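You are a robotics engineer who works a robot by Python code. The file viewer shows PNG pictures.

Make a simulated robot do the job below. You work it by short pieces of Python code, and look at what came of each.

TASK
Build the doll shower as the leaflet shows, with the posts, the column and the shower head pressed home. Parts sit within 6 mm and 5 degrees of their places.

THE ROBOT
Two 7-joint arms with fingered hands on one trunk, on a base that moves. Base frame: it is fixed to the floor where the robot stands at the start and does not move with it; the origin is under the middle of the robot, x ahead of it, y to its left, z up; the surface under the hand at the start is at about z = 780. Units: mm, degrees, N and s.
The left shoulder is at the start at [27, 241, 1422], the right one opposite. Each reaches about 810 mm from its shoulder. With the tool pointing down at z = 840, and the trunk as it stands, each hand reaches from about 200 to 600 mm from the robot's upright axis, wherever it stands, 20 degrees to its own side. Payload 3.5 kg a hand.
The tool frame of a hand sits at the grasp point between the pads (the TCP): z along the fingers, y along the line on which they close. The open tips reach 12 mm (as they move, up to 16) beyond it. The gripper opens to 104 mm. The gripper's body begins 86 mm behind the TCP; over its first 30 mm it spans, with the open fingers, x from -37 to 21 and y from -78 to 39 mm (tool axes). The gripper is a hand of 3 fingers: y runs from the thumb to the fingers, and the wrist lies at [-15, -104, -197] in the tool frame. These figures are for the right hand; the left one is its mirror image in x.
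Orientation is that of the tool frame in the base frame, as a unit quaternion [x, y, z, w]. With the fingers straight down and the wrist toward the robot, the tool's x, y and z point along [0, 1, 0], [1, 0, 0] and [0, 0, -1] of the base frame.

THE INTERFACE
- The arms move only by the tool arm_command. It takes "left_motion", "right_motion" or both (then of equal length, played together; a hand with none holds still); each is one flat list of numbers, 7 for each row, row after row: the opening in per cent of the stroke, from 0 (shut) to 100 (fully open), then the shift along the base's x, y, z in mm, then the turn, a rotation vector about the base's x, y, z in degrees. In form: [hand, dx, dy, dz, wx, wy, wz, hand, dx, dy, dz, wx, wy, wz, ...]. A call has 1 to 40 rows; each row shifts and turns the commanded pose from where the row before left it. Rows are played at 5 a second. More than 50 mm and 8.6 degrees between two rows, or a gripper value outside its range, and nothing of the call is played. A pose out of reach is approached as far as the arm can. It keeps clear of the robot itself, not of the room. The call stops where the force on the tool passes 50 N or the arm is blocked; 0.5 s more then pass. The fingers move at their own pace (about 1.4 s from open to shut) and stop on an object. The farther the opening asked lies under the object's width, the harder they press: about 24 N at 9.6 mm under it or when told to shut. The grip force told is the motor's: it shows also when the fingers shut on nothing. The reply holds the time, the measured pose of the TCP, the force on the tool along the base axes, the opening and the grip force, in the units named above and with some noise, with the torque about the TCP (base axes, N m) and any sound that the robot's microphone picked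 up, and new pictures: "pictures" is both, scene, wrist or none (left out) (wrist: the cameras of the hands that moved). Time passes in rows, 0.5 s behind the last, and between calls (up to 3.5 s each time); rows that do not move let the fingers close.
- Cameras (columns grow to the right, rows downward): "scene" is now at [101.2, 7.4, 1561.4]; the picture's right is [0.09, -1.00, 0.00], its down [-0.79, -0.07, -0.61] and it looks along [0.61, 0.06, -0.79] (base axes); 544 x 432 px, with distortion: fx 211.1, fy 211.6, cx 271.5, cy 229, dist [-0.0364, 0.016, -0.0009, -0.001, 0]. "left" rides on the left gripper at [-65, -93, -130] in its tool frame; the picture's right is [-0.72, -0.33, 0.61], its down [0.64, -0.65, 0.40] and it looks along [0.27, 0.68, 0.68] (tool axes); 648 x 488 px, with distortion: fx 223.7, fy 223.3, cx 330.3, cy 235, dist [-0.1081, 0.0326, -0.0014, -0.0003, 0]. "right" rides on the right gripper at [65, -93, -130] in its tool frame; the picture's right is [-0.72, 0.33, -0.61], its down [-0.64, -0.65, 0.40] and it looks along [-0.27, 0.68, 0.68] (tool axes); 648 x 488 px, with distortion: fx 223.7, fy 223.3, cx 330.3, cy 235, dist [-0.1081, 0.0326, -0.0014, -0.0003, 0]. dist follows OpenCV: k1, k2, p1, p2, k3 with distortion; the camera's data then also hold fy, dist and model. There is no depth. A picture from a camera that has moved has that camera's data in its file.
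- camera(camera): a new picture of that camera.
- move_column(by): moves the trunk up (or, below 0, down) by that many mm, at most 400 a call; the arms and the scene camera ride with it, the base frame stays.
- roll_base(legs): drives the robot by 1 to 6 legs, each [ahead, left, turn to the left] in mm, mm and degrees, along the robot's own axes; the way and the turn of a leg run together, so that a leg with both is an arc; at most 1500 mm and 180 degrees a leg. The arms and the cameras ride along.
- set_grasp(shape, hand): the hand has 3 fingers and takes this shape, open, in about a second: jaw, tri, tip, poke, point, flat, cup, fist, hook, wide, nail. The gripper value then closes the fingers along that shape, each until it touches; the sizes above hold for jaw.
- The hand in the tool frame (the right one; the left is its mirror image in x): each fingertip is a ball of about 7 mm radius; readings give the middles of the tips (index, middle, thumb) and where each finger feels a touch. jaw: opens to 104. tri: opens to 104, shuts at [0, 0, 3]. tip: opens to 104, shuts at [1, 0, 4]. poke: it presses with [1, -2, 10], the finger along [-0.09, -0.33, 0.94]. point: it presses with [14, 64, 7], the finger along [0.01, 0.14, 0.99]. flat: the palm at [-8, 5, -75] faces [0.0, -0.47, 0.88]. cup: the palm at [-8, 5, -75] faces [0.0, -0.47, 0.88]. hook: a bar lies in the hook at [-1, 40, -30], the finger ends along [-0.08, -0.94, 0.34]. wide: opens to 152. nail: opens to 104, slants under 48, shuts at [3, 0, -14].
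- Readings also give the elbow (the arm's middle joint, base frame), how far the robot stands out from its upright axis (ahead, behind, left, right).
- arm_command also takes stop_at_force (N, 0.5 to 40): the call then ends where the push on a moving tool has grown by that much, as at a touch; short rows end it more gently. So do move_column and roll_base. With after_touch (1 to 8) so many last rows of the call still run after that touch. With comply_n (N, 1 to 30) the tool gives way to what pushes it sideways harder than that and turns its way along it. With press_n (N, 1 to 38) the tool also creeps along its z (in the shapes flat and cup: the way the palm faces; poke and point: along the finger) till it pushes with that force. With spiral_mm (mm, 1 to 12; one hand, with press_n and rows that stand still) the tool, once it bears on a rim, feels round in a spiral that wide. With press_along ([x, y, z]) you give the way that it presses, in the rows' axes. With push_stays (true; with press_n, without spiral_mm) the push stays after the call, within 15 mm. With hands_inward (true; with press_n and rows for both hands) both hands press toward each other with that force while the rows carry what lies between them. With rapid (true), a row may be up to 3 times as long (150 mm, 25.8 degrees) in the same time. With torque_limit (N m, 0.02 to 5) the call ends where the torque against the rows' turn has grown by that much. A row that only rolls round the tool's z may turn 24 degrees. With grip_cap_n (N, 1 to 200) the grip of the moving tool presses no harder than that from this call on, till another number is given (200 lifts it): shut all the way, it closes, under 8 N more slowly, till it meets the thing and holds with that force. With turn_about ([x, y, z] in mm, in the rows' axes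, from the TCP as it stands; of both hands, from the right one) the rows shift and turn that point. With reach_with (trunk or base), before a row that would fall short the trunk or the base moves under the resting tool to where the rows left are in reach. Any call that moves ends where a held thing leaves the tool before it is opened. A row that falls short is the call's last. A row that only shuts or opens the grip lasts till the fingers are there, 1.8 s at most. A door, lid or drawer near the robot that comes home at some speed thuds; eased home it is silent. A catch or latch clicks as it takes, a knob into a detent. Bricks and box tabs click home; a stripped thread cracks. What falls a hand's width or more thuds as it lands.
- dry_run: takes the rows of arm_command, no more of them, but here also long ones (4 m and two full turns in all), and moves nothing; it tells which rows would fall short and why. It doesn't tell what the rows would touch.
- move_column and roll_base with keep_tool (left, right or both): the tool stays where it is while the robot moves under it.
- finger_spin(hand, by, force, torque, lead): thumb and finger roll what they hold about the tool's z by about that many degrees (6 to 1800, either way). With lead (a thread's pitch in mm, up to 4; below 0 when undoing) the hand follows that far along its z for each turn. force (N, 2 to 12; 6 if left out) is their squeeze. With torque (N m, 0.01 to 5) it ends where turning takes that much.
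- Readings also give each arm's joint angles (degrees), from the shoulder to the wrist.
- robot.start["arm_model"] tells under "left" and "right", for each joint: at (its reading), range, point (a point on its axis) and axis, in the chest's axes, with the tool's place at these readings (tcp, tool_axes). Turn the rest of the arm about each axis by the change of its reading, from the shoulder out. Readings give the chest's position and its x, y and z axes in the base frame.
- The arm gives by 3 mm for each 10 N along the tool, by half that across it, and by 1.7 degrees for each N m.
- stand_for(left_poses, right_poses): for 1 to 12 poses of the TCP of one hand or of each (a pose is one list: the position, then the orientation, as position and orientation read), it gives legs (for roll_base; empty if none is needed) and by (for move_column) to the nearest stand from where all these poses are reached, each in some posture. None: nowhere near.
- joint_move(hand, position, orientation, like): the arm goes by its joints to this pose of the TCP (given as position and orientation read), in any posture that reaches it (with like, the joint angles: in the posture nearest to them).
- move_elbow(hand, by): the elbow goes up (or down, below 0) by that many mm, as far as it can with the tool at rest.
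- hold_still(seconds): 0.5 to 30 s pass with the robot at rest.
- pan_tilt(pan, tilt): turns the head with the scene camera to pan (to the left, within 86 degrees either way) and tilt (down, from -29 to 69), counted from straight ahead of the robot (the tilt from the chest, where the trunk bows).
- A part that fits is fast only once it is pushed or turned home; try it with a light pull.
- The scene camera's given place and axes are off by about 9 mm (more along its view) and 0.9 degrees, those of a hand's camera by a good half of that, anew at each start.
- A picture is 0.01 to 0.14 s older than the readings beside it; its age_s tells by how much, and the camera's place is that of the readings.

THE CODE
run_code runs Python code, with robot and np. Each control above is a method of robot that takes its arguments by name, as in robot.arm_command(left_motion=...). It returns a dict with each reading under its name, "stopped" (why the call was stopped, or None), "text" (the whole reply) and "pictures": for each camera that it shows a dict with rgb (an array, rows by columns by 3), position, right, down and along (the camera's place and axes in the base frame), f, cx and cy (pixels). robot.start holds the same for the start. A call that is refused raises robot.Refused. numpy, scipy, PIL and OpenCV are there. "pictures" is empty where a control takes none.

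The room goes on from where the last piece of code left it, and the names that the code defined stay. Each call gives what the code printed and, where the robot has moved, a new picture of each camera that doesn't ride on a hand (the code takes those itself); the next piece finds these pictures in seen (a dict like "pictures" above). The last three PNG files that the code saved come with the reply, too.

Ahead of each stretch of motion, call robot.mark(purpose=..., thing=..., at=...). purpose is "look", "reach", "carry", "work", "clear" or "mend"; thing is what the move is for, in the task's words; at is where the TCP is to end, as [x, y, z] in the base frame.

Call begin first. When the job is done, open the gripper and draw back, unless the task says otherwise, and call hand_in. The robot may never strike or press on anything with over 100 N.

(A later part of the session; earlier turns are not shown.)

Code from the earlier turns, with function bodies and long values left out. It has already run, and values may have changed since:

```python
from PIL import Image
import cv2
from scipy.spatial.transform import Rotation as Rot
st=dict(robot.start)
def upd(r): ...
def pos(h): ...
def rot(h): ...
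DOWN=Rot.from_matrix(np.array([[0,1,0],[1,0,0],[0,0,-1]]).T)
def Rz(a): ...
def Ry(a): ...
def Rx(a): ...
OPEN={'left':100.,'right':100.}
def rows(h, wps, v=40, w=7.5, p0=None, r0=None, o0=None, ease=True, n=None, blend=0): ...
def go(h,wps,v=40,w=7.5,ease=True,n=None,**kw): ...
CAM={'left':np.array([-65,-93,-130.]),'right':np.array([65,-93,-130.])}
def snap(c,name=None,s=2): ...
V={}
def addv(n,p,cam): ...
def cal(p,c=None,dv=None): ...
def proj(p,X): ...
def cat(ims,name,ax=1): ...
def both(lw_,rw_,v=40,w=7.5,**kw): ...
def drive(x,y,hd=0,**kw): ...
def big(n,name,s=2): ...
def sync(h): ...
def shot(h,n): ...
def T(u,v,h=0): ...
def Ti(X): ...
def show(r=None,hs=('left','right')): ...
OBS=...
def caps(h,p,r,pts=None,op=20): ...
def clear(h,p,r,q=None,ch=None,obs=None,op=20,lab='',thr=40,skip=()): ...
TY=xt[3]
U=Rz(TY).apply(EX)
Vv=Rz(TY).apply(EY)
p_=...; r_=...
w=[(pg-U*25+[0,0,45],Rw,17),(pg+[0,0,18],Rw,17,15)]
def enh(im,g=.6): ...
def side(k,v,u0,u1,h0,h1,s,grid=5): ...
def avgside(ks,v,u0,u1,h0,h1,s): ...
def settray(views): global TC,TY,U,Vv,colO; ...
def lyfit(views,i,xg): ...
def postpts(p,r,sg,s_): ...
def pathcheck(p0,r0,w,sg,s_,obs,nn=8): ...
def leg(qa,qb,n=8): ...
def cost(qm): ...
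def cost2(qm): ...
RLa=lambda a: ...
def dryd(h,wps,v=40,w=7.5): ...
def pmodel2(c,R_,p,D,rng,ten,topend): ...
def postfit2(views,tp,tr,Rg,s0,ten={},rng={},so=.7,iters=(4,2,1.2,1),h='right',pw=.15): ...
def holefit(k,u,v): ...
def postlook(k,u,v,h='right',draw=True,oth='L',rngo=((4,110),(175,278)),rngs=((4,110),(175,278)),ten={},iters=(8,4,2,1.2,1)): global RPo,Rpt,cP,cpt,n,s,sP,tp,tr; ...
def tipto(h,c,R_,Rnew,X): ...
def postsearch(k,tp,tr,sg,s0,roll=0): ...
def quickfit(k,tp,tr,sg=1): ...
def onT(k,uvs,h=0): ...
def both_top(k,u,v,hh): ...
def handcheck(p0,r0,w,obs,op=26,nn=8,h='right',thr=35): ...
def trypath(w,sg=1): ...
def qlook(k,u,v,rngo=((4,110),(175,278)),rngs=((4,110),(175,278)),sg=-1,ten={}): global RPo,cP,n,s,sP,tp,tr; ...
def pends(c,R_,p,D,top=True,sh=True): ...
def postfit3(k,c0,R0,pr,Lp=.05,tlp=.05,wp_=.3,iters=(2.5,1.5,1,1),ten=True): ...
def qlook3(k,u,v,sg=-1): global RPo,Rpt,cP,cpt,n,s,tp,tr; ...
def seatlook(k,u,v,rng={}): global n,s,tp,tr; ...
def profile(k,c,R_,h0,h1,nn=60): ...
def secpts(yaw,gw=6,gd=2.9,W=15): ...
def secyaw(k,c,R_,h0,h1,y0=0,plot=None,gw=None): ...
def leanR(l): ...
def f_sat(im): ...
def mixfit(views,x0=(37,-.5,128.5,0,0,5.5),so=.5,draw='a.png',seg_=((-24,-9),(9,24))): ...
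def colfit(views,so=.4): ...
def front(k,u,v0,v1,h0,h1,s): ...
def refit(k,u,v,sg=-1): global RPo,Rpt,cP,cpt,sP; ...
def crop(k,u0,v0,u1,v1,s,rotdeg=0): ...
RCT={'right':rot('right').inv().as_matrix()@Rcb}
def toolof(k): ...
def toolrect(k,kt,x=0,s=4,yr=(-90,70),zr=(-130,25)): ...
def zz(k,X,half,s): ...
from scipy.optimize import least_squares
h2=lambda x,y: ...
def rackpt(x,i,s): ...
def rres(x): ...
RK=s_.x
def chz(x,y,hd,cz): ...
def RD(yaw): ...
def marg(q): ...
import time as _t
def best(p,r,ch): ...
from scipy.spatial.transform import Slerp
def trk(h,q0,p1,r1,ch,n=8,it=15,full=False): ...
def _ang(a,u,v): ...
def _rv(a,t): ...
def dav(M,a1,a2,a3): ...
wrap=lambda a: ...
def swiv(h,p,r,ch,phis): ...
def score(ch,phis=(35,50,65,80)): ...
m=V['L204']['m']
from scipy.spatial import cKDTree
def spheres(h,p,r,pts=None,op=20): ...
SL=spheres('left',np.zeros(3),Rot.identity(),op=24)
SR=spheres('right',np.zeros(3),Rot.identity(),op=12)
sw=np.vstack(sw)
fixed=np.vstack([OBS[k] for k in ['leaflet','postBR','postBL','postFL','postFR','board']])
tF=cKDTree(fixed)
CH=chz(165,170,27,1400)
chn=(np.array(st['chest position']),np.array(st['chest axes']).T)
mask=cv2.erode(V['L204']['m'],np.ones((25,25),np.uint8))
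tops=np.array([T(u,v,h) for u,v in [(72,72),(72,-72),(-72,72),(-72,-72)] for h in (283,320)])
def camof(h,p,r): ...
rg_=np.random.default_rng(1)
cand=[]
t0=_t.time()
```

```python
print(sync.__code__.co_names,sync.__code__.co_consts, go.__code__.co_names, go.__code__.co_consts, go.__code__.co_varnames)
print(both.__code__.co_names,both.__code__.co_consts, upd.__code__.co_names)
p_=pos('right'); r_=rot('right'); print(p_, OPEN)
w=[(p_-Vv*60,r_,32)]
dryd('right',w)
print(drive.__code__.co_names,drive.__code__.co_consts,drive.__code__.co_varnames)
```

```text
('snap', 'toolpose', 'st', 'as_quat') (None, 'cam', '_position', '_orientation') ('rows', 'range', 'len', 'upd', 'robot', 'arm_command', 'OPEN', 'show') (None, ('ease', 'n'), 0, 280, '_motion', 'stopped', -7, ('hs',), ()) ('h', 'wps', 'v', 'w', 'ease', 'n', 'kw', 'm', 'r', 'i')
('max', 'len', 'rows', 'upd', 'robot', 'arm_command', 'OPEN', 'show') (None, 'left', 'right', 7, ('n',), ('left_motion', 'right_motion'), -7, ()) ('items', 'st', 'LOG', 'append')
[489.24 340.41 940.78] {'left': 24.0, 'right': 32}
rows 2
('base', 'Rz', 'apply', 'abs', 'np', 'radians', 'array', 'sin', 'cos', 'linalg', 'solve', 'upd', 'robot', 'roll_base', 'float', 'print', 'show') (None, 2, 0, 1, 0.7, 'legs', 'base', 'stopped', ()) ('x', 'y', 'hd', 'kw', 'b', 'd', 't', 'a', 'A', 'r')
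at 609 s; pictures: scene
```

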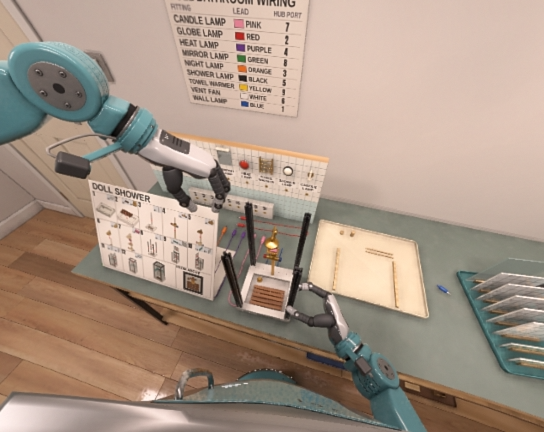

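```python
robot.mark(purpose='clear',thing='post',at=list(map(float,p_-Vv*60)))
go('right',[(p_-Vv*60,r_,32)],v=20)
robot.mark(purpose='reach',thing='tile panel',at=[661.,-314.,896.])
upd(robot.move_column(by=92)); show()
print(st['chest position'],st['chest axes'])
drive(165,170,27)
print(st['chest position'],st['chest axes'],st['right_joint angles'],st['left_joint angles'])
```

```text
t 609.8 stopped None
right [495.7 279.8 941.6] rv [89.04 -0.09  4.58] F [-0.3, 0.3, -0.4] M [-0.02, -0.02, 0.0] w 33.0 gf 0.0 J [-27.1, 14.9, -7.0, 103.7, 128.7, -36.4, -37.2]
t 611.5 stopped None
left [ 519.8  543.4 1252.1] rv [  0.17   0.   -59.73] F [-0.1, -0.2, 0.5] M [0.0, -0.01, -0.03] w 25.0 gf 0.0 J [67.8, 50.3, -50.1, 115.8, 93.9, -79.3, -13.5]
right [ 496.5  281.3 1033. ] rv [88.92 -0.18  4.67] F [-0.1, -0.6, 0.1] M [-0.01, -0.01, -0.01] w 33.0 gf 0.1 J [-27.0, 2.1, 4.0, 102.2, 110.3, -48.0, -25.9]
[179.5, 303.1, 1399.7] [[0.9699, 0.2422, -0.0244], [-0.2423, 0.9702, 0.0], [0.0237, 0.0059, 0.9997]]
base [167.1 172.9  27.1] None
t 613.1 stopped None
left [ 452.4  484.6 1253.2] rv [  0.17  -0.17 -47.18] F [-1.2, 0.0, -0.3] M [0.01, -0.01, 0.0] w 25.0 gf 0.0 J [67.9, 50.3, -50.1, 115.9, 94.0, -79.3, -13.5]
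right [ 487.1  223.3 1034.5] rv [88.75  9.64 14.6 ] F [0.4, -0.4, 0.5] M [0.01, -0.04, -0.01] w 33.0 gf 0.0 J [-27.0, 2.1, 4.0, 102.3, 110.3, -47.9, -25.8]
[173.3, 174.3, 1400.0] [[0.8923, 0.4508, -0.0239], [-0.4509, 0.8926, 0.001], [0.0218, 0.0099, 0.9997]] [-27.0, 2.1, 4.0, 102.3, 110.3, -47.9, -25.8] [67.9, 50.3, -50.1, 115.9, 94.0, -79.3, -13.5]
at 613 s; pictures: scene
```

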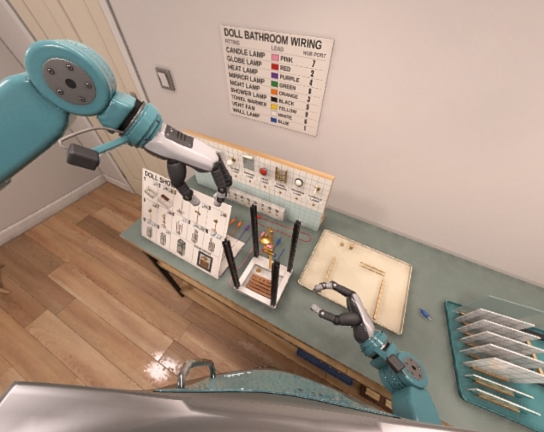

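```python
CH=(np.array(st['chest position']),np.array(st['chest axes']).T)
sw=[]
for (u,v,yaw,h0,h1) in [(72,24,5.8,195,430),(0,72,95.8,175,430),(0,-72,95.8,115,470)]:
    for hh in np.arange(h0,h1,20): sw.append(np.c_[T(u,v,hh)+RD(yaw).apply(SR[:,:3]),SR[:,3]])
for hh in np.arange(290,430,15):
    for s in np.linspace(-70,70,10): sw.append(np.array([np.r_[T(72,s,hh),5],np.r_[T(s,72,hh),5],np.r_[T(s,-72,hh),5]]))
sw=np.vstack(sw)
rgl=np.array(robot.start['arm_model']['left']['range'])
def evalobs(c,r):
    p=c-r.apply(CAM['left']); d=camof('left',p,r)
    if ((tops-c)@d['along']<30).any(): return None
    uv=proj(d,tops)
    if (uv<20).any() or (uv[:,0]>600).any() or (uv[:,1]>450).any(): return None
    if not mask[uv[:,1].astype(int),uv[:,0].astype(int)].all(): return None
    S_=p+r.apply(SL[:,:3]); c1=(tF.query(S_)[0]-SL[:,3]).min()
    if c1<40: return None
    c2=(np.linalg.norm(S_[:,None]-sw[None,:,:3],axis=2)-SL[:,3,None]-sw[None,:,3]).min()
    if c2<35: return None
    ds=np.linalg.norm(tops[::2]-c,axis=1); tn=(r*rot('left').inv()).magnitude()*57.3
    return (ds@[3,3,2,2]/10+0.15*tn,c,r,p,ds,c1,c2,tn,uv)
bst=None
for a in cand[:60]:
    e=evalobs(a[1],a[2])
    if e is not None and (bst is None or e[0]<bst[0]): bst=e
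t0=_t.time()
while _t.time()-t0<12:
    e=evalobs(bst[1]+rg_.normal(0,5,3),Rot.from_rotvec(rg_.normal(0,0.04,3))*bst[2])
    if e is not None and e[0]<bst[0]: bst=e
print(np.round(Ti(bst[1])),np.round(Ti(bst[3])),np.round(bst[4]),bst[5:8],np.round(bst[2].as_matrix(),2),np.round(bst[8]))
pLo,RLo=bst[3],bst[2]
for o in swiv('left',pLo,RLo,CH,[20,40,60,80]): print(np.round(o[0]),np.round(o[2]))
nR=np.array([np.cos(np.radians(11.8)),np.sin(np.radians(11.8)),0]); wR=np.array([-nR[1],nR[0],0])
pre=rackpt(RK,2,0)+wR*24+[0,0,75]
Rmid=Slerp([0,1],Rot.concatenate([rot('right'),RD(11.8)]))(0.55)
rw=[(np.array([560,-40,1030.]),Rmid,24),(pre,RD(11.8),12)]
lw=[(pLo+[-15,-5,70],Slerp([0,1],Rot.concatenate([rot('left'),RLo]))(0.7),24),(pLo,RLo,24)]
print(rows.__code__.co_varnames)
m=rows('right',rw,40,7.5); r=robot.dry_run(right_motion=list(map(float,np.ravel(m)))); print(len(m)//7,r['text'][:1200])
m=rows('left',lw,40,7.5); r=robot.dry_run(left_motion=list(map(float,np.ravel(m)))); print(len(m)//7,r['text'][:1200])
```

```text
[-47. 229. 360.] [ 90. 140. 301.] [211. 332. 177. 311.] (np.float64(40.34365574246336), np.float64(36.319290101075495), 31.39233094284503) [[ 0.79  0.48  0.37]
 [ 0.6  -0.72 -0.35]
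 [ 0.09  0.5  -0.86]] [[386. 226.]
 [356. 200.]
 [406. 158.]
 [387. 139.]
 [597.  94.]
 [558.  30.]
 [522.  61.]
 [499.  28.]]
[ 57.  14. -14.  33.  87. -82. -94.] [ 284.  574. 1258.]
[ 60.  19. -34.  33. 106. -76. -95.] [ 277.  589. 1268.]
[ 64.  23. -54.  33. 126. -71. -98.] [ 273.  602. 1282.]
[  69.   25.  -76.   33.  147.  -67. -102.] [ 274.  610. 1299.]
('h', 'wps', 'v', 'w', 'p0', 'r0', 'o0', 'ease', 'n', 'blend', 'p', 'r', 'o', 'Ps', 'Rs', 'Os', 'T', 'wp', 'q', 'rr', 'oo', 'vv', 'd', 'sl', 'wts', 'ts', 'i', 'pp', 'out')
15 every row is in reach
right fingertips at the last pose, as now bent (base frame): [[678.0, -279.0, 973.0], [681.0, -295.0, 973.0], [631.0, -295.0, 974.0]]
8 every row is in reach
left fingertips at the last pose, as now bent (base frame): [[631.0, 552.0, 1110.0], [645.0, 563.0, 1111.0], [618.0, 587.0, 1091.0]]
at 613 s; pictures: scene
```

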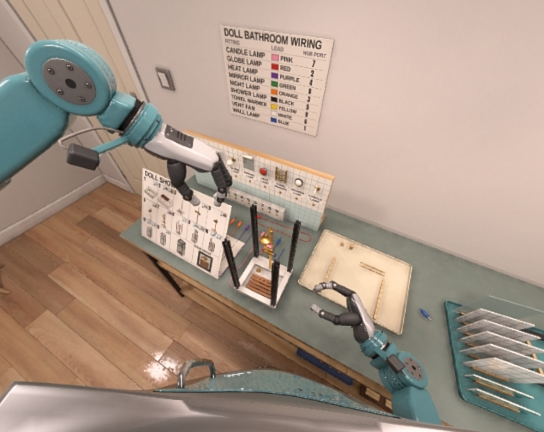

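```python
robot.mark(purpose='reach',thing='tile panel',at=list(map(float,pre-[0,0,81])))
both(lw,rw,v=40,w=7)
shot('right','R205'); shot('left','L205'); addv('S305',snap('scene'),'scene')
big('R205','a.png',2); big('L205','b.png',2)
print(st['chest position'],st['right_fingertips'])
```

```text
t 616.6 stopped None
left [ 625.1  573.7 1103.7] rv [ -9.28 -30.39 -53.29] F [1.1, -0.5, 0.4] M [0.02, 0.01, -0.02] w 25.0 gf 0.0 J [60.0, 20.3, -37.8, 34.3, 109.8, -74.9, -94.8]
right [ 655.9 -290.2  977.6] rv [ 0.    0.   12.09] F [0.2, 0.6, 0.0] M [0.02, 0.01, -0.01] w 14.1 gf 0.1 J [-45.0, 45.8, 41.6, 89.5, 73.0, -42.0, -20.7]
[173.0, 176.8, 1399.0] [[5.5, 14.1, 4.3], [-11.0, 13.2, 3.5], [0.4, -14.1, 2.6]]
at 617 s; pictures: scene, a.png, b.png
```

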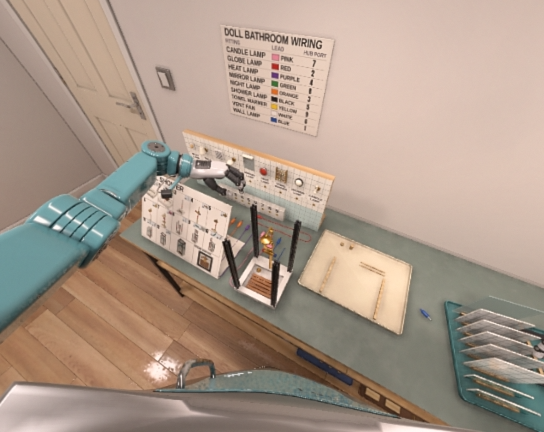

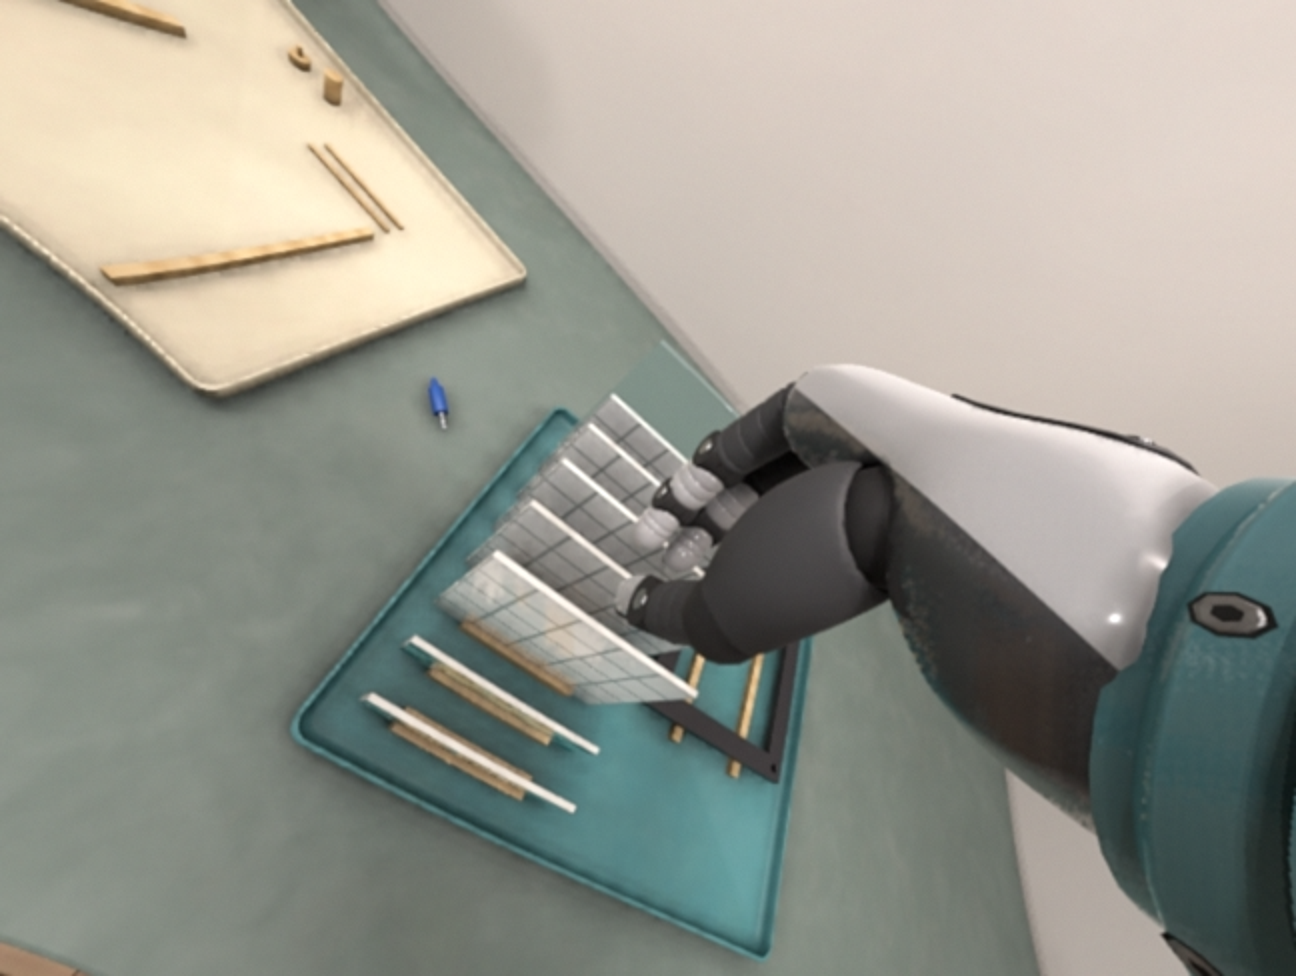

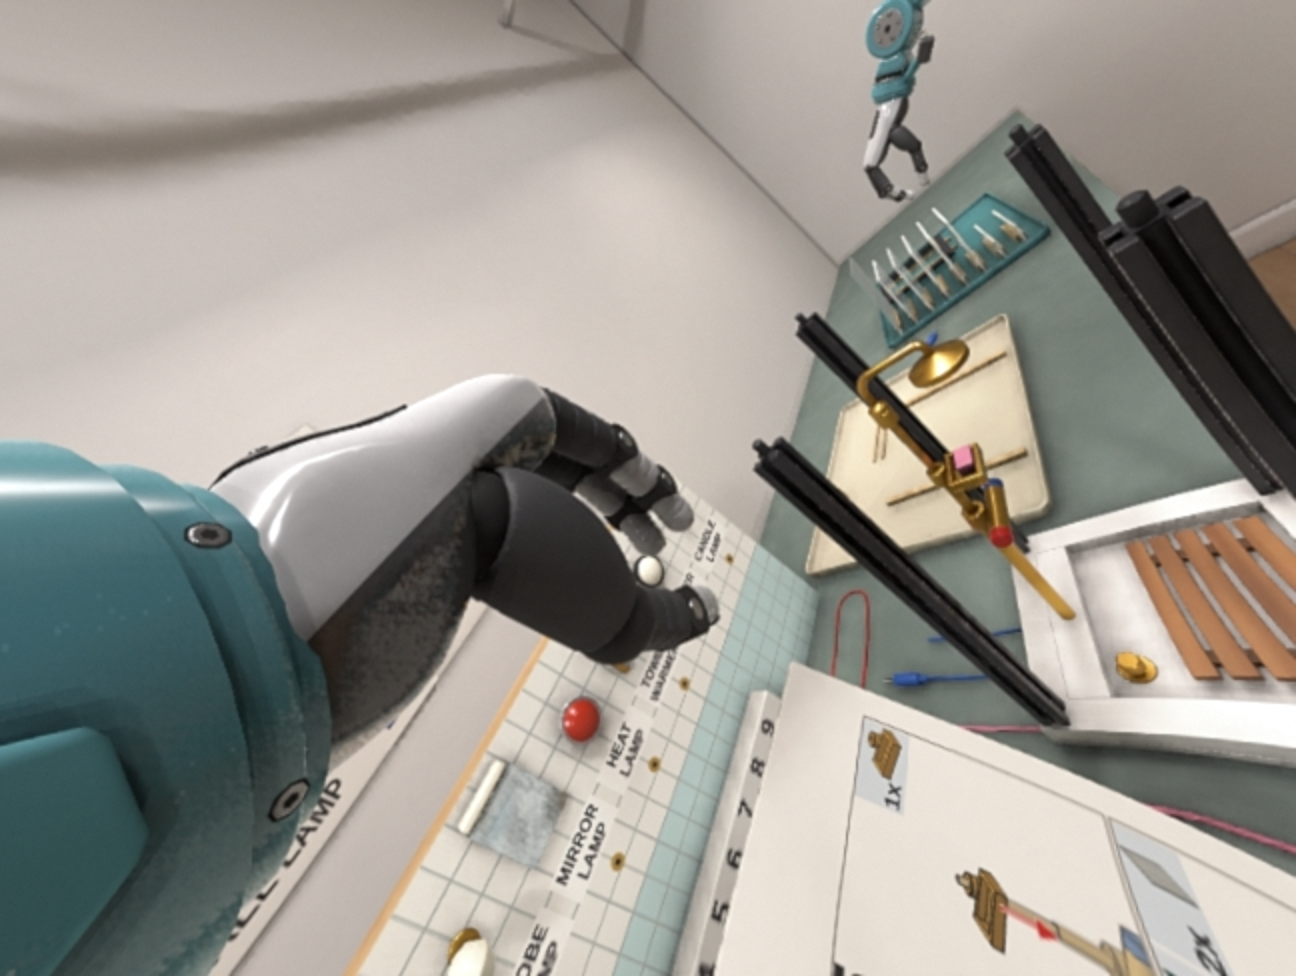

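```python
print(proj(cal('L205'),np.array([T(u,v,283.5) for u,v in [(72,72),(72,-72),(-72,72),(-72,-72)]])))
cat([enh(crop('L205',535,80,625,170,12),0.45),enh(crop('L205',490,50,540,140,12),0.45)],'a.png')
cat([enh(crop('L205',366,205,410,250,18),0.45),enh(crop('L205',386,143,430,188,18),0.45)],'b.png')
cat([enh(crop('R205',170,230,370,420,8),0.9)],'c.png')
```

```text
[[383.39 227.68]
 [402.94 160.93]
 [573.82 109.21]
 [512.81  69.31]]
at 617 s; pictures: a.png, b.png, c.png
```

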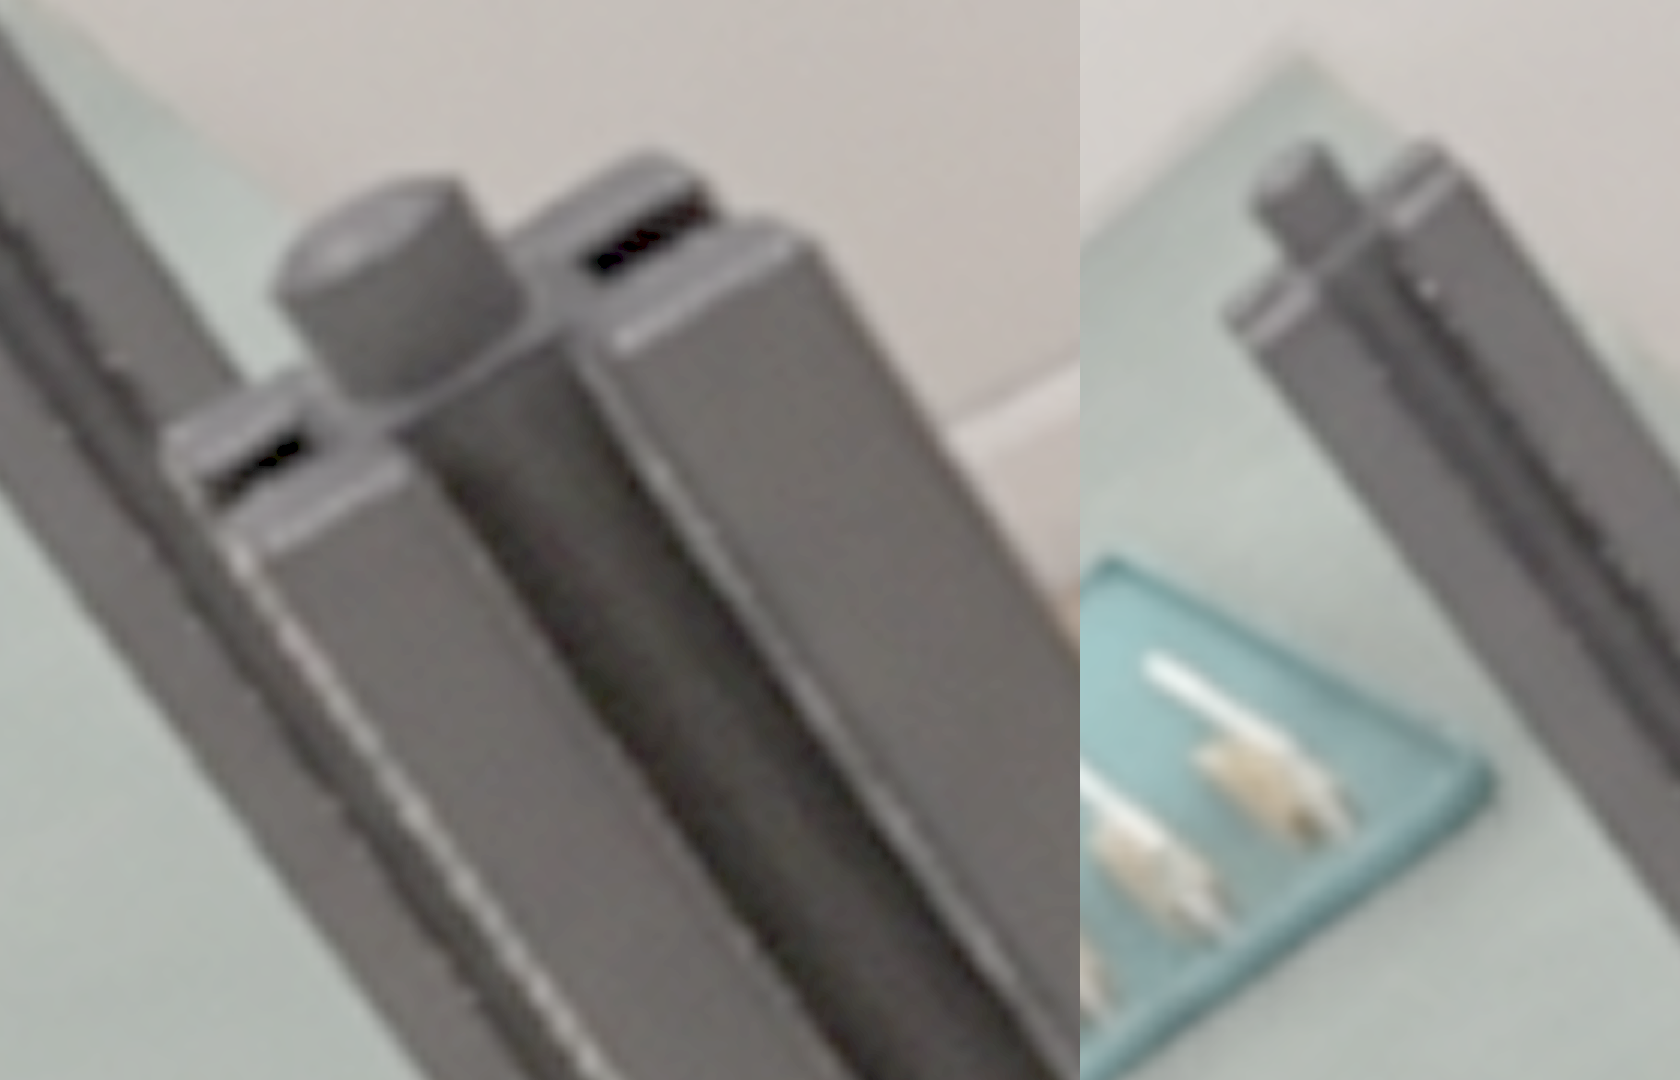

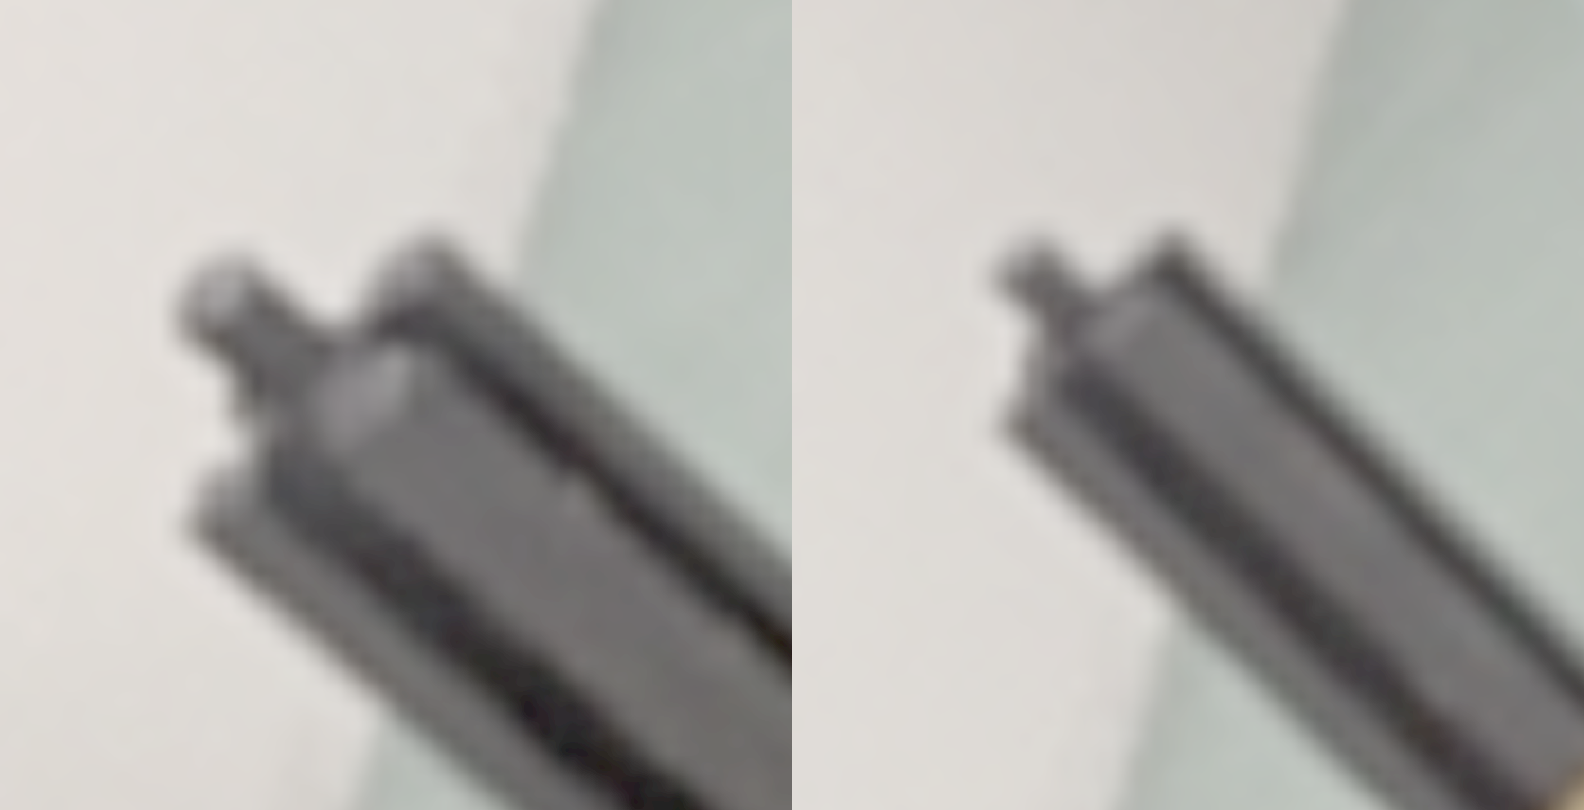

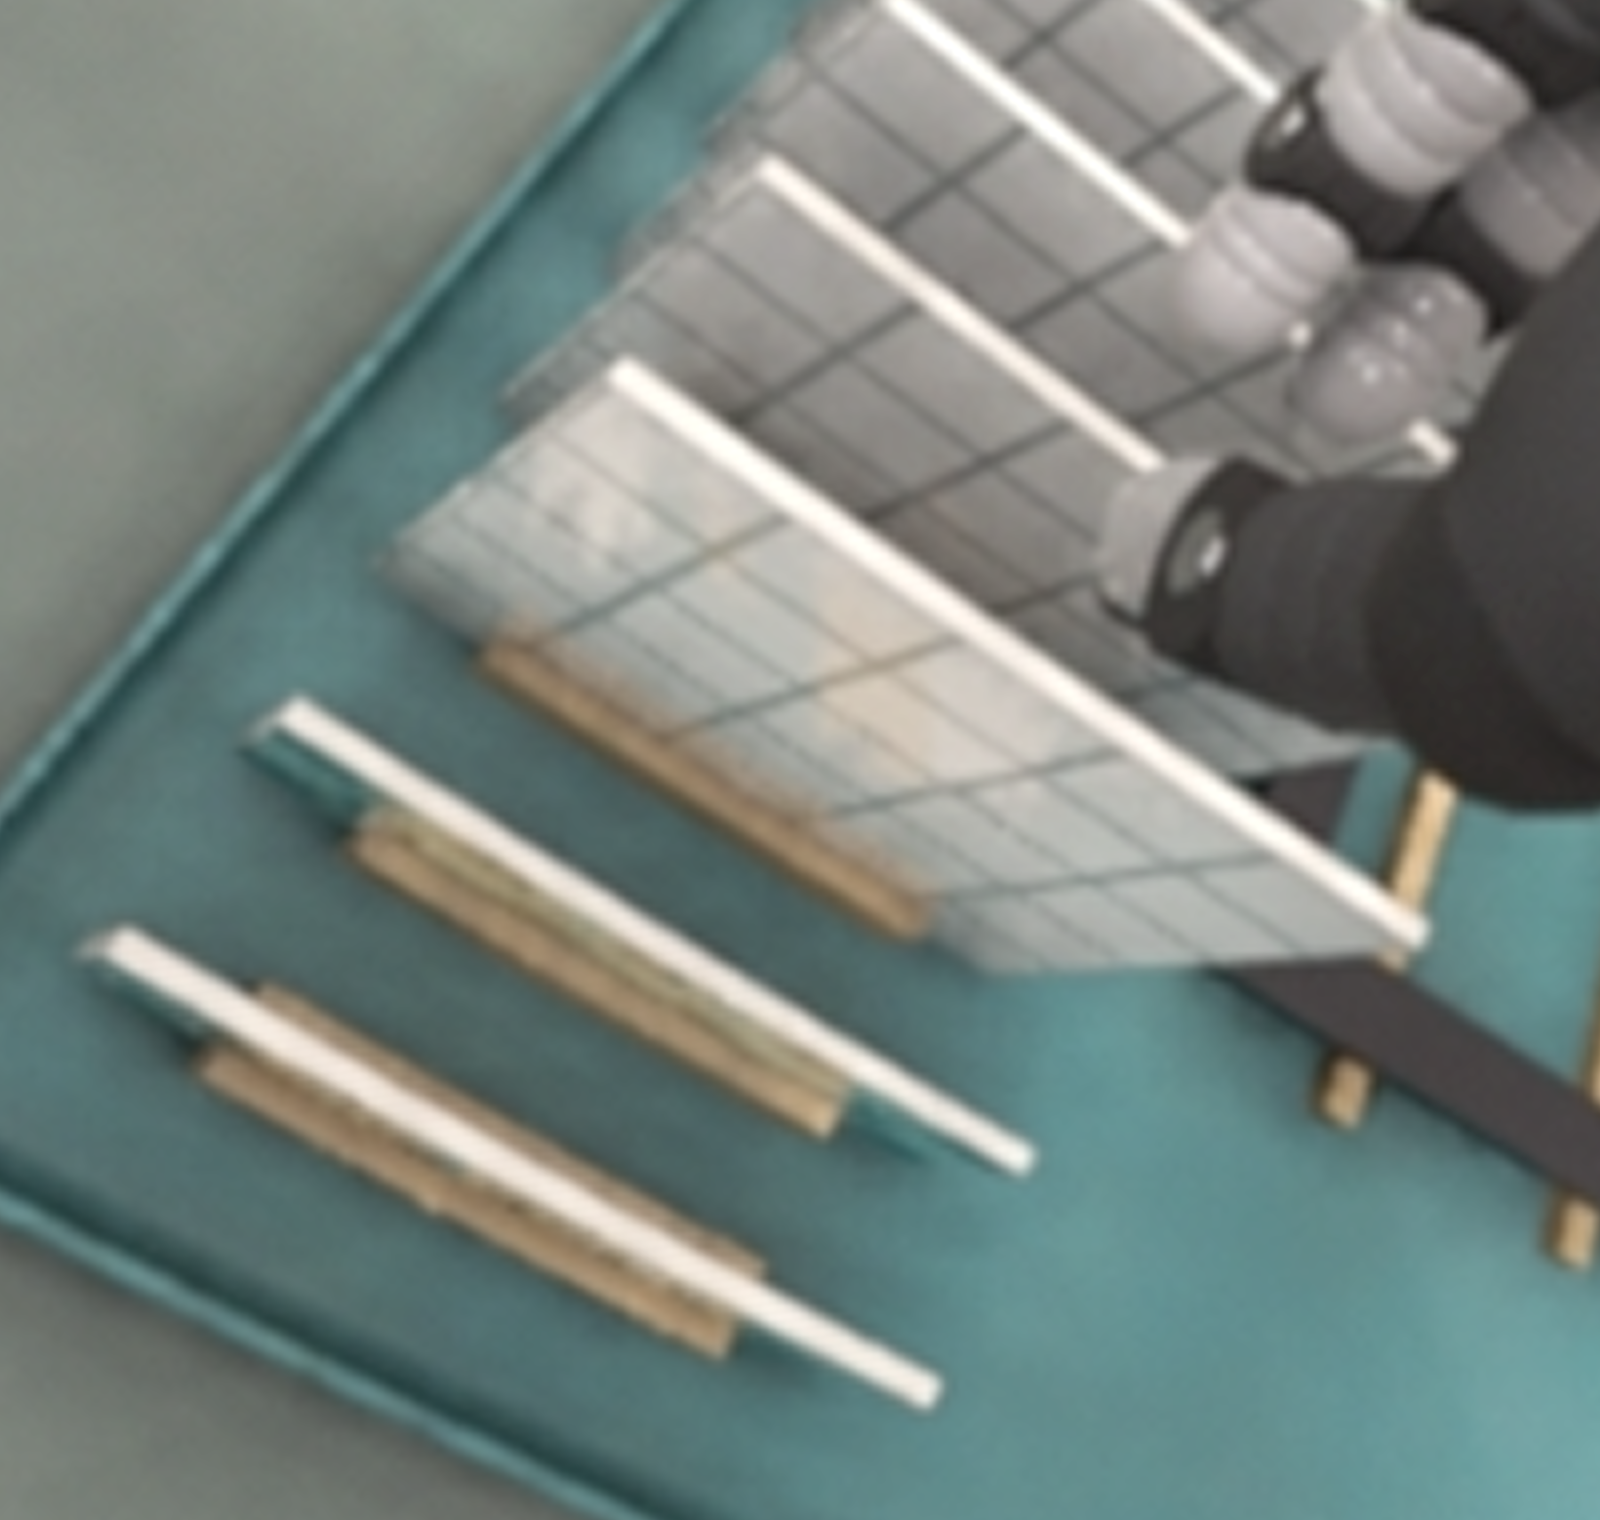

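```python
from scipy.ndimage import map_coordinates, gaussian_filter
def camx(k,d=None):
    p=dict(cal(k))
    if d is not None:
        Rr=Rot.from_rotvec(np.radians(d[3:6]))
        p['position']=np.array(p['position'])+d[:3]
        for a in ('right','down','along'): p[a]=Rr.apply(p[a])
    return p
def hidden(C,P,boxes,eps=0.25):
    hid=np.zeros(len(P),bool)
    for (c,Rm,hd) in boxes:
        o=Rm.T@(C-c); D=(P-C)@Rm; hd=np.array(hd)-eps
        with np.errstate(divide='ignore',invalid='ignore'):
            t1=(-hd-o)/D; t2=(hd-o)/D
        lo=np.minimum(t1,t2).max(1); hi=np.maximum(t1,t2).min(1)
        hid|=(lo<hi)&(lo<0.9995)&(hi>0)
    return hid
_IM={}
def fim(k,g=0.7):
    if (k,g) not in _IM: _IM[(k,g)]=255*(V[k]['rgb'].astype(np.float32)/255)**g
    return _IM[(k,g)]
def samp(im,uv): return np.stack([map_coordinates(im[...,c],[uv[...,1],uv[...,0]],order=1,mode='nearest') for c in range(3)],-1)
HM={}
def efit(model,x0,views,pri,iters=(3,2,1.2,0.8),step=2.0,thr=3.0,xp=None,sc=0.3,verbose=True,trim=1.5):
    """model(x,k)->(cam,A,B,pol,boxes); pol 0: any edge, +-1: edge with brighter side along +-normal given by inner point, 2: dark line, 3: bright line"""
    x=np.array(x0,float); xp=x.copy() if xp is None else np.array(xp,float); pri=np.array(pri,float); fr=pri>0
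    for rg in iters:
        M={}
        for k in views:
            cam,A,B,pol,bx=model(x,k); ua,ub=proj(cam,A),proj(cam,B); I=[];Tt=[]
            for i in range(len(A)):
                L=np.linalg.norm(ub[i]-ua[i])
                if L<2*trim+0.2 or L>900: continue
                n=max(1,int((L-2*trim)/step)+1); tt=np.linspace(trim/L,1-trim/L,n) if n>1 else np.array([.5]); I+=[i]*n; Tt+=list(tt)
            I=np.array(I);Tt=np.array(Tt); P=A[I]+(B[I]-A[I])*Tt[:,None]; uv=proj(cam,P); tg=proj(cam,P+(B[I]-A[I])*1e-3)-uv; tg/=np.linalg.norm(tg,axis=1)[:,None]; nn=np.c_[-tg[:,1],tg[:,0]]
            Hh,Ww=V[k]['rgb'].shape[:2]
            ok=(uv[:,0]>4)&(uv[:,1]>4)&(uv[:,0]<Ww-5)&(uv[:,1]<Hh-5)&~hidden(np.array(cam['position']),P,bx)
            mk=HM.get(k,HM.get(V[k]['cam']))
            if mk is not None: ok[ok]=mk[uv[ok,1].astype(int),uv[ok,0].astype(int)]>0
            I,Tt,uv,tg,nn=I[ok],Tt[ok],uv[ok],tg[ok],nn[ok]
            s=np.arange(-rg-1.5,rg+1.51,0.25); G=uv[:,None]+nn[:,None]*s[None,:,None]; im=fim(k)
            pr=(samp(im,G)+samp(im,G+tg[:,None]*0.8)+samp(im,G-tg[:,None]*0.8))/3
            d1=np.linalg.norm(pr[:,8:-4]-pr[:,4:-8],axis=2)/1.732; lum=pr.mean(2); d2=(lum[:,12:]+lum[:,:-12])/2-lum[:,6:-6]
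            pl=np.array(pol)[I]; sc_=np.where((pl==2)[:,None],d2,np.where((pl==3)[:,None],-d2,d1)); sc_=gaussian_filter(sc_,(0,1.0),mode='nearest'); ss=s[6:-6]
            j=sc_.argmax(1); g=(j>0)&(j<len(ss)-1); j=np.clip(j,1,len(ss)-2); ar=np.arange(len(j)); a,b,c=sc_[ar,j-1],sc_[ar,j],sc_[ar,j+1]
            off=ss[j]+0.25*0.5*(a-c)/np.minimum(a-2*b+c,-1e-6); g&=b>thr
            M[k]=(I[g],Tt[g],(uv+nn*off[:,None])[g],nn[g],np.clip(b[g]/15,0.3,1))
        def res(z,parts=False):
            y=x.copy(); y[fr]=z; o=[]
            for k in views:
                cam,A,B,pol,bx=model(y,k); I,Tt,m,nn,w=M[k]
                o.append(((proj(cam,A[I]+(B[I]-A[I])*Tt[:,None])-m)*nn).sum(1) if len(I) else np.zeros(0))
            if parts: return o
            e=np.concatenate(o); w=np.concatenate([M[k][4] for k in views]); e=np.sign(e)*np.sqrt(np.log1p((e/sc)**2))*w*0.7
            return np.r_[e,(z-xp[fr])/pri[fr]]
        s_=least_squares(res,x[fr],method='lm',diff_step=None,x_scale=np.minimum(pri[fr],1),max_nfev=60*fr.sum()); x[fr]=s_.x
    sd=np.zeros(len(x)); sd[fr]=np.sqrt(np.diag(np.linalg.pinv(s_.jac.T@s_.jac)))
    if verbose: print('  '+' '.join('%s n%d mad%.2f'%(k,len(e),np.median(np.abs(e)) if len(e) else 0) for k,e in zip(views,res(x[fr],True))))
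    efit.M=M; efit.sd=sd
    return x
def overlay(model,x,k,X,half=25,s=12,g=0.6,pts=True,wire=True):
    cam,A,B,pol,bx=model(x,k); c=proj(cam,np.array([X]))[0] if len(X)==3 else np.array(X,float)
    hw,hh=(half,half) if np.isscalar(half) else half
    im=enh(crop(k,c[0]-hw,c[1]-hh,c[0]+hw,c[1]+hh,s),g).copy(); o=np.array([im.shape[1],im.shape[0]])/2
    if wire:
      for a,b in zip(A,B):
        n=max(2,int(np.linalg.norm(proj(cam,np.array([a]))-proj(cam,np.array([b])))*s/5)); n=min(n,600); P=a+(b-a)*np.linspace(0,1,n)[:,None]; hid=hidden(np.array(cam['position']),P,bx)
        for q in (proj(cam,P[~hid])-c)*s+o if (~hid).any() else []: cv2.circle(im,(int(round(q[0])),int(round(q[1]))),1,(255,0,0),-1)
    if pts and k in getattr(efit,'M',{}):
        for q in (efit.M[k][2]-c)*s+o: cv2.circle(im,(int(round(q[0])),int(round(q[1]))),2,(0,255,0),-1)
    cv2.putText(im,k,(5,18),0,0.6,(0,0,255),2)
    return im
def postgeo(c,Rm,a=7.5,gw=2.65,co=3.0,pr=2.3,ph=5.5,L=40,C=None):
    """c: centre of top face; returns segments and boxes"""
    q=[(co,gw),(a,gw),(a,a),(gw,a),(gw,co)]; ring=[]
    for j in range(4):
        cs,sn=[(1,0),(0,1),(-1,0),(0,-1)][j]; ring+=[(x*cs-y*sn,x*sn+y*cs,0) for x,y in q]
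    ring=np.array(ring,float); A=list(ring);B=list(np.roll(ring,-1,0))
    for j in range(4):
        for i in (1,2,3): A.append(ring[5*j+i]);B.append(ring[5*j+i]-[0,0,L])
    if C is not None:
        d=Rm.T@(C-c); an=np.arctan2(d[1],d[0])
        for sg in (1,-1): e=np.array([np.cos(an+sg*np.pi/2)*pr,np.sin(an+sg*np.pi/2)*pr,0]); A.append(e);B.append(e+[0,0,ph])
        cr=np.array([(pr*np.cos(an+t),pr*np.sin(an+t),ph) for t in np.radians(np.arange(0,361,60)+30)]); A+=list(cr[:-1]);B+=list(cr[1:])
    bx=[(c+Rm@[sx*(a+gw)/2,sy*(a+gw)/2,-140],Rm,[(a-gw)/2,(a-gw)/2,140]) for sx in (1,-1) for sy in (1,-1)]+[(c+Rm@[0,0,-140],Rm,[co+.2,co+.2,140]),(c+Rm@[0,0,ph/2],Rm,[pr*.85,pr*.85,ph/2])]
    return c+np.array(A)@Rm.T,c+np.array(B)@Rm.T,bx
RT=Rz(TY)
def m_fl(x,k):
    cam=camx(k); A,B,bx=postgeo(T(-72+x[0],72+x[1],283.5+x[2]),(Rz(TY+x[3])).as_matrix(),7.5,x[4],x[5],x[6],x[7],25,np.array(cam['position'])); return cam,A,B,[0]*len(A),bx
x0=[-0.5,0,-1,0,2.4,3.2,2.6,5.5]
x=efit(m_fl,x0,['L205'],[3,3,3,2,1,1,1,2],iters=(2.5,2,1.5,1,1),step=1.5,thr=2); print(np.round(x,2),np.round(efit.sd,2))
cat([overlay(m_fl,x,'L205',T(-72,72,280),40,12,0.45)],'a.png')
```

```text
L205 n168 mad0.12
[1.38 6.47 3.44 0.65 2.   3.31 3.88 4.39] [0.06 0.59 0.3  0.26 0.06 0.19 0.09 0.11]
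at 617 s; pictures: a.png
```

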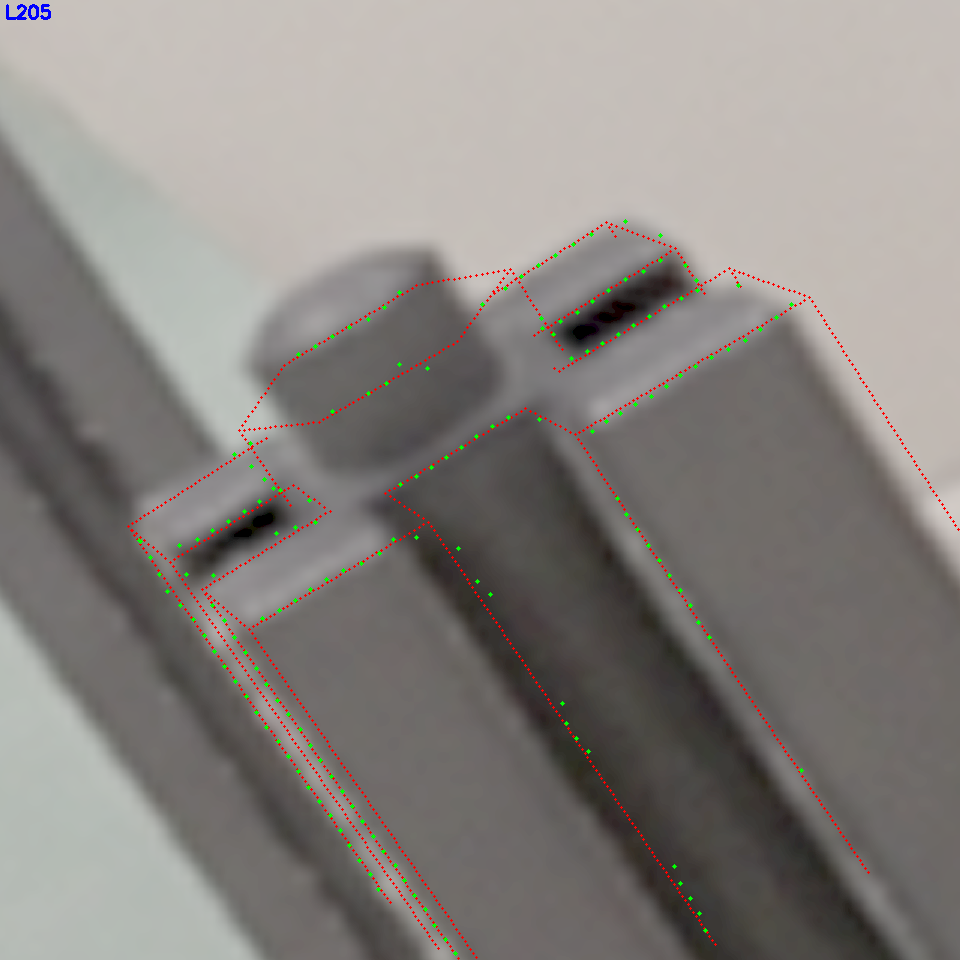

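```python
def plane(k,o,e1,e2,r1,r2,s,g=0.45,grid=1,cam=None,lab=5):
    a=np.arange(r1[0],r1[1],1/s); b=np.arange(r2[1],r2[0],-1/s); A_,B_=np.meshgrid(a,b)
    P=o+A_.ravel()[:,None]*e1+B_.ravel()[:,None]*e2
    uv=proj(cam or cal(k),P).reshape(A_.shape+(2,)).astype(np.float32)
    im=enh(cv2.remap(V[k]['rgb'],uv[...,0],uv[...,1],cv2.INTER_CUBIC),g).copy()
    if grid:
      for x_ in np.arange(np.ceil(r1[0]/grid)*grid,r1[1],grid):
        for y_ in np.arange(np.ceil(r2[0]/grid)*grid,r2[1],grid):
            bg=(x_%lab==0 and y_%lab==0)
            cv2.circle(im,(int(round((x_-r1[0])*s)),int(round((r2[1]-y_)*s))),3 if bg else 1,(255,0,0) if bg else (255,255,0),-1)
      for x_ in np.arange(np.ceil(r1[0]/lab)*lab,r1[1],lab): cv2.putText(im,'%d'%x_,(int((x_-r1[0])*s)-8,14),0,0.5,(0,0,255),1)
      for y_ in np.arange(np.ceil(r2[0]/lab)*lab,r2[1],lab): cv2.putText(im,'%d'%y_,(2,int((r2[1]-y_)*s)+4),0,0.5,(0,0,255),1)
    return im
Z=np.array([0,0,1.])
cat([plane('L205',T(-72,72,283),U,Vv,(-12,12),(-14,14),36),plane('L205',T(-72,79.5,283),U,Z,(-12,12),(-14,14),36)],'a.png')
```

```text
at 617 s; pictures: a.png
```

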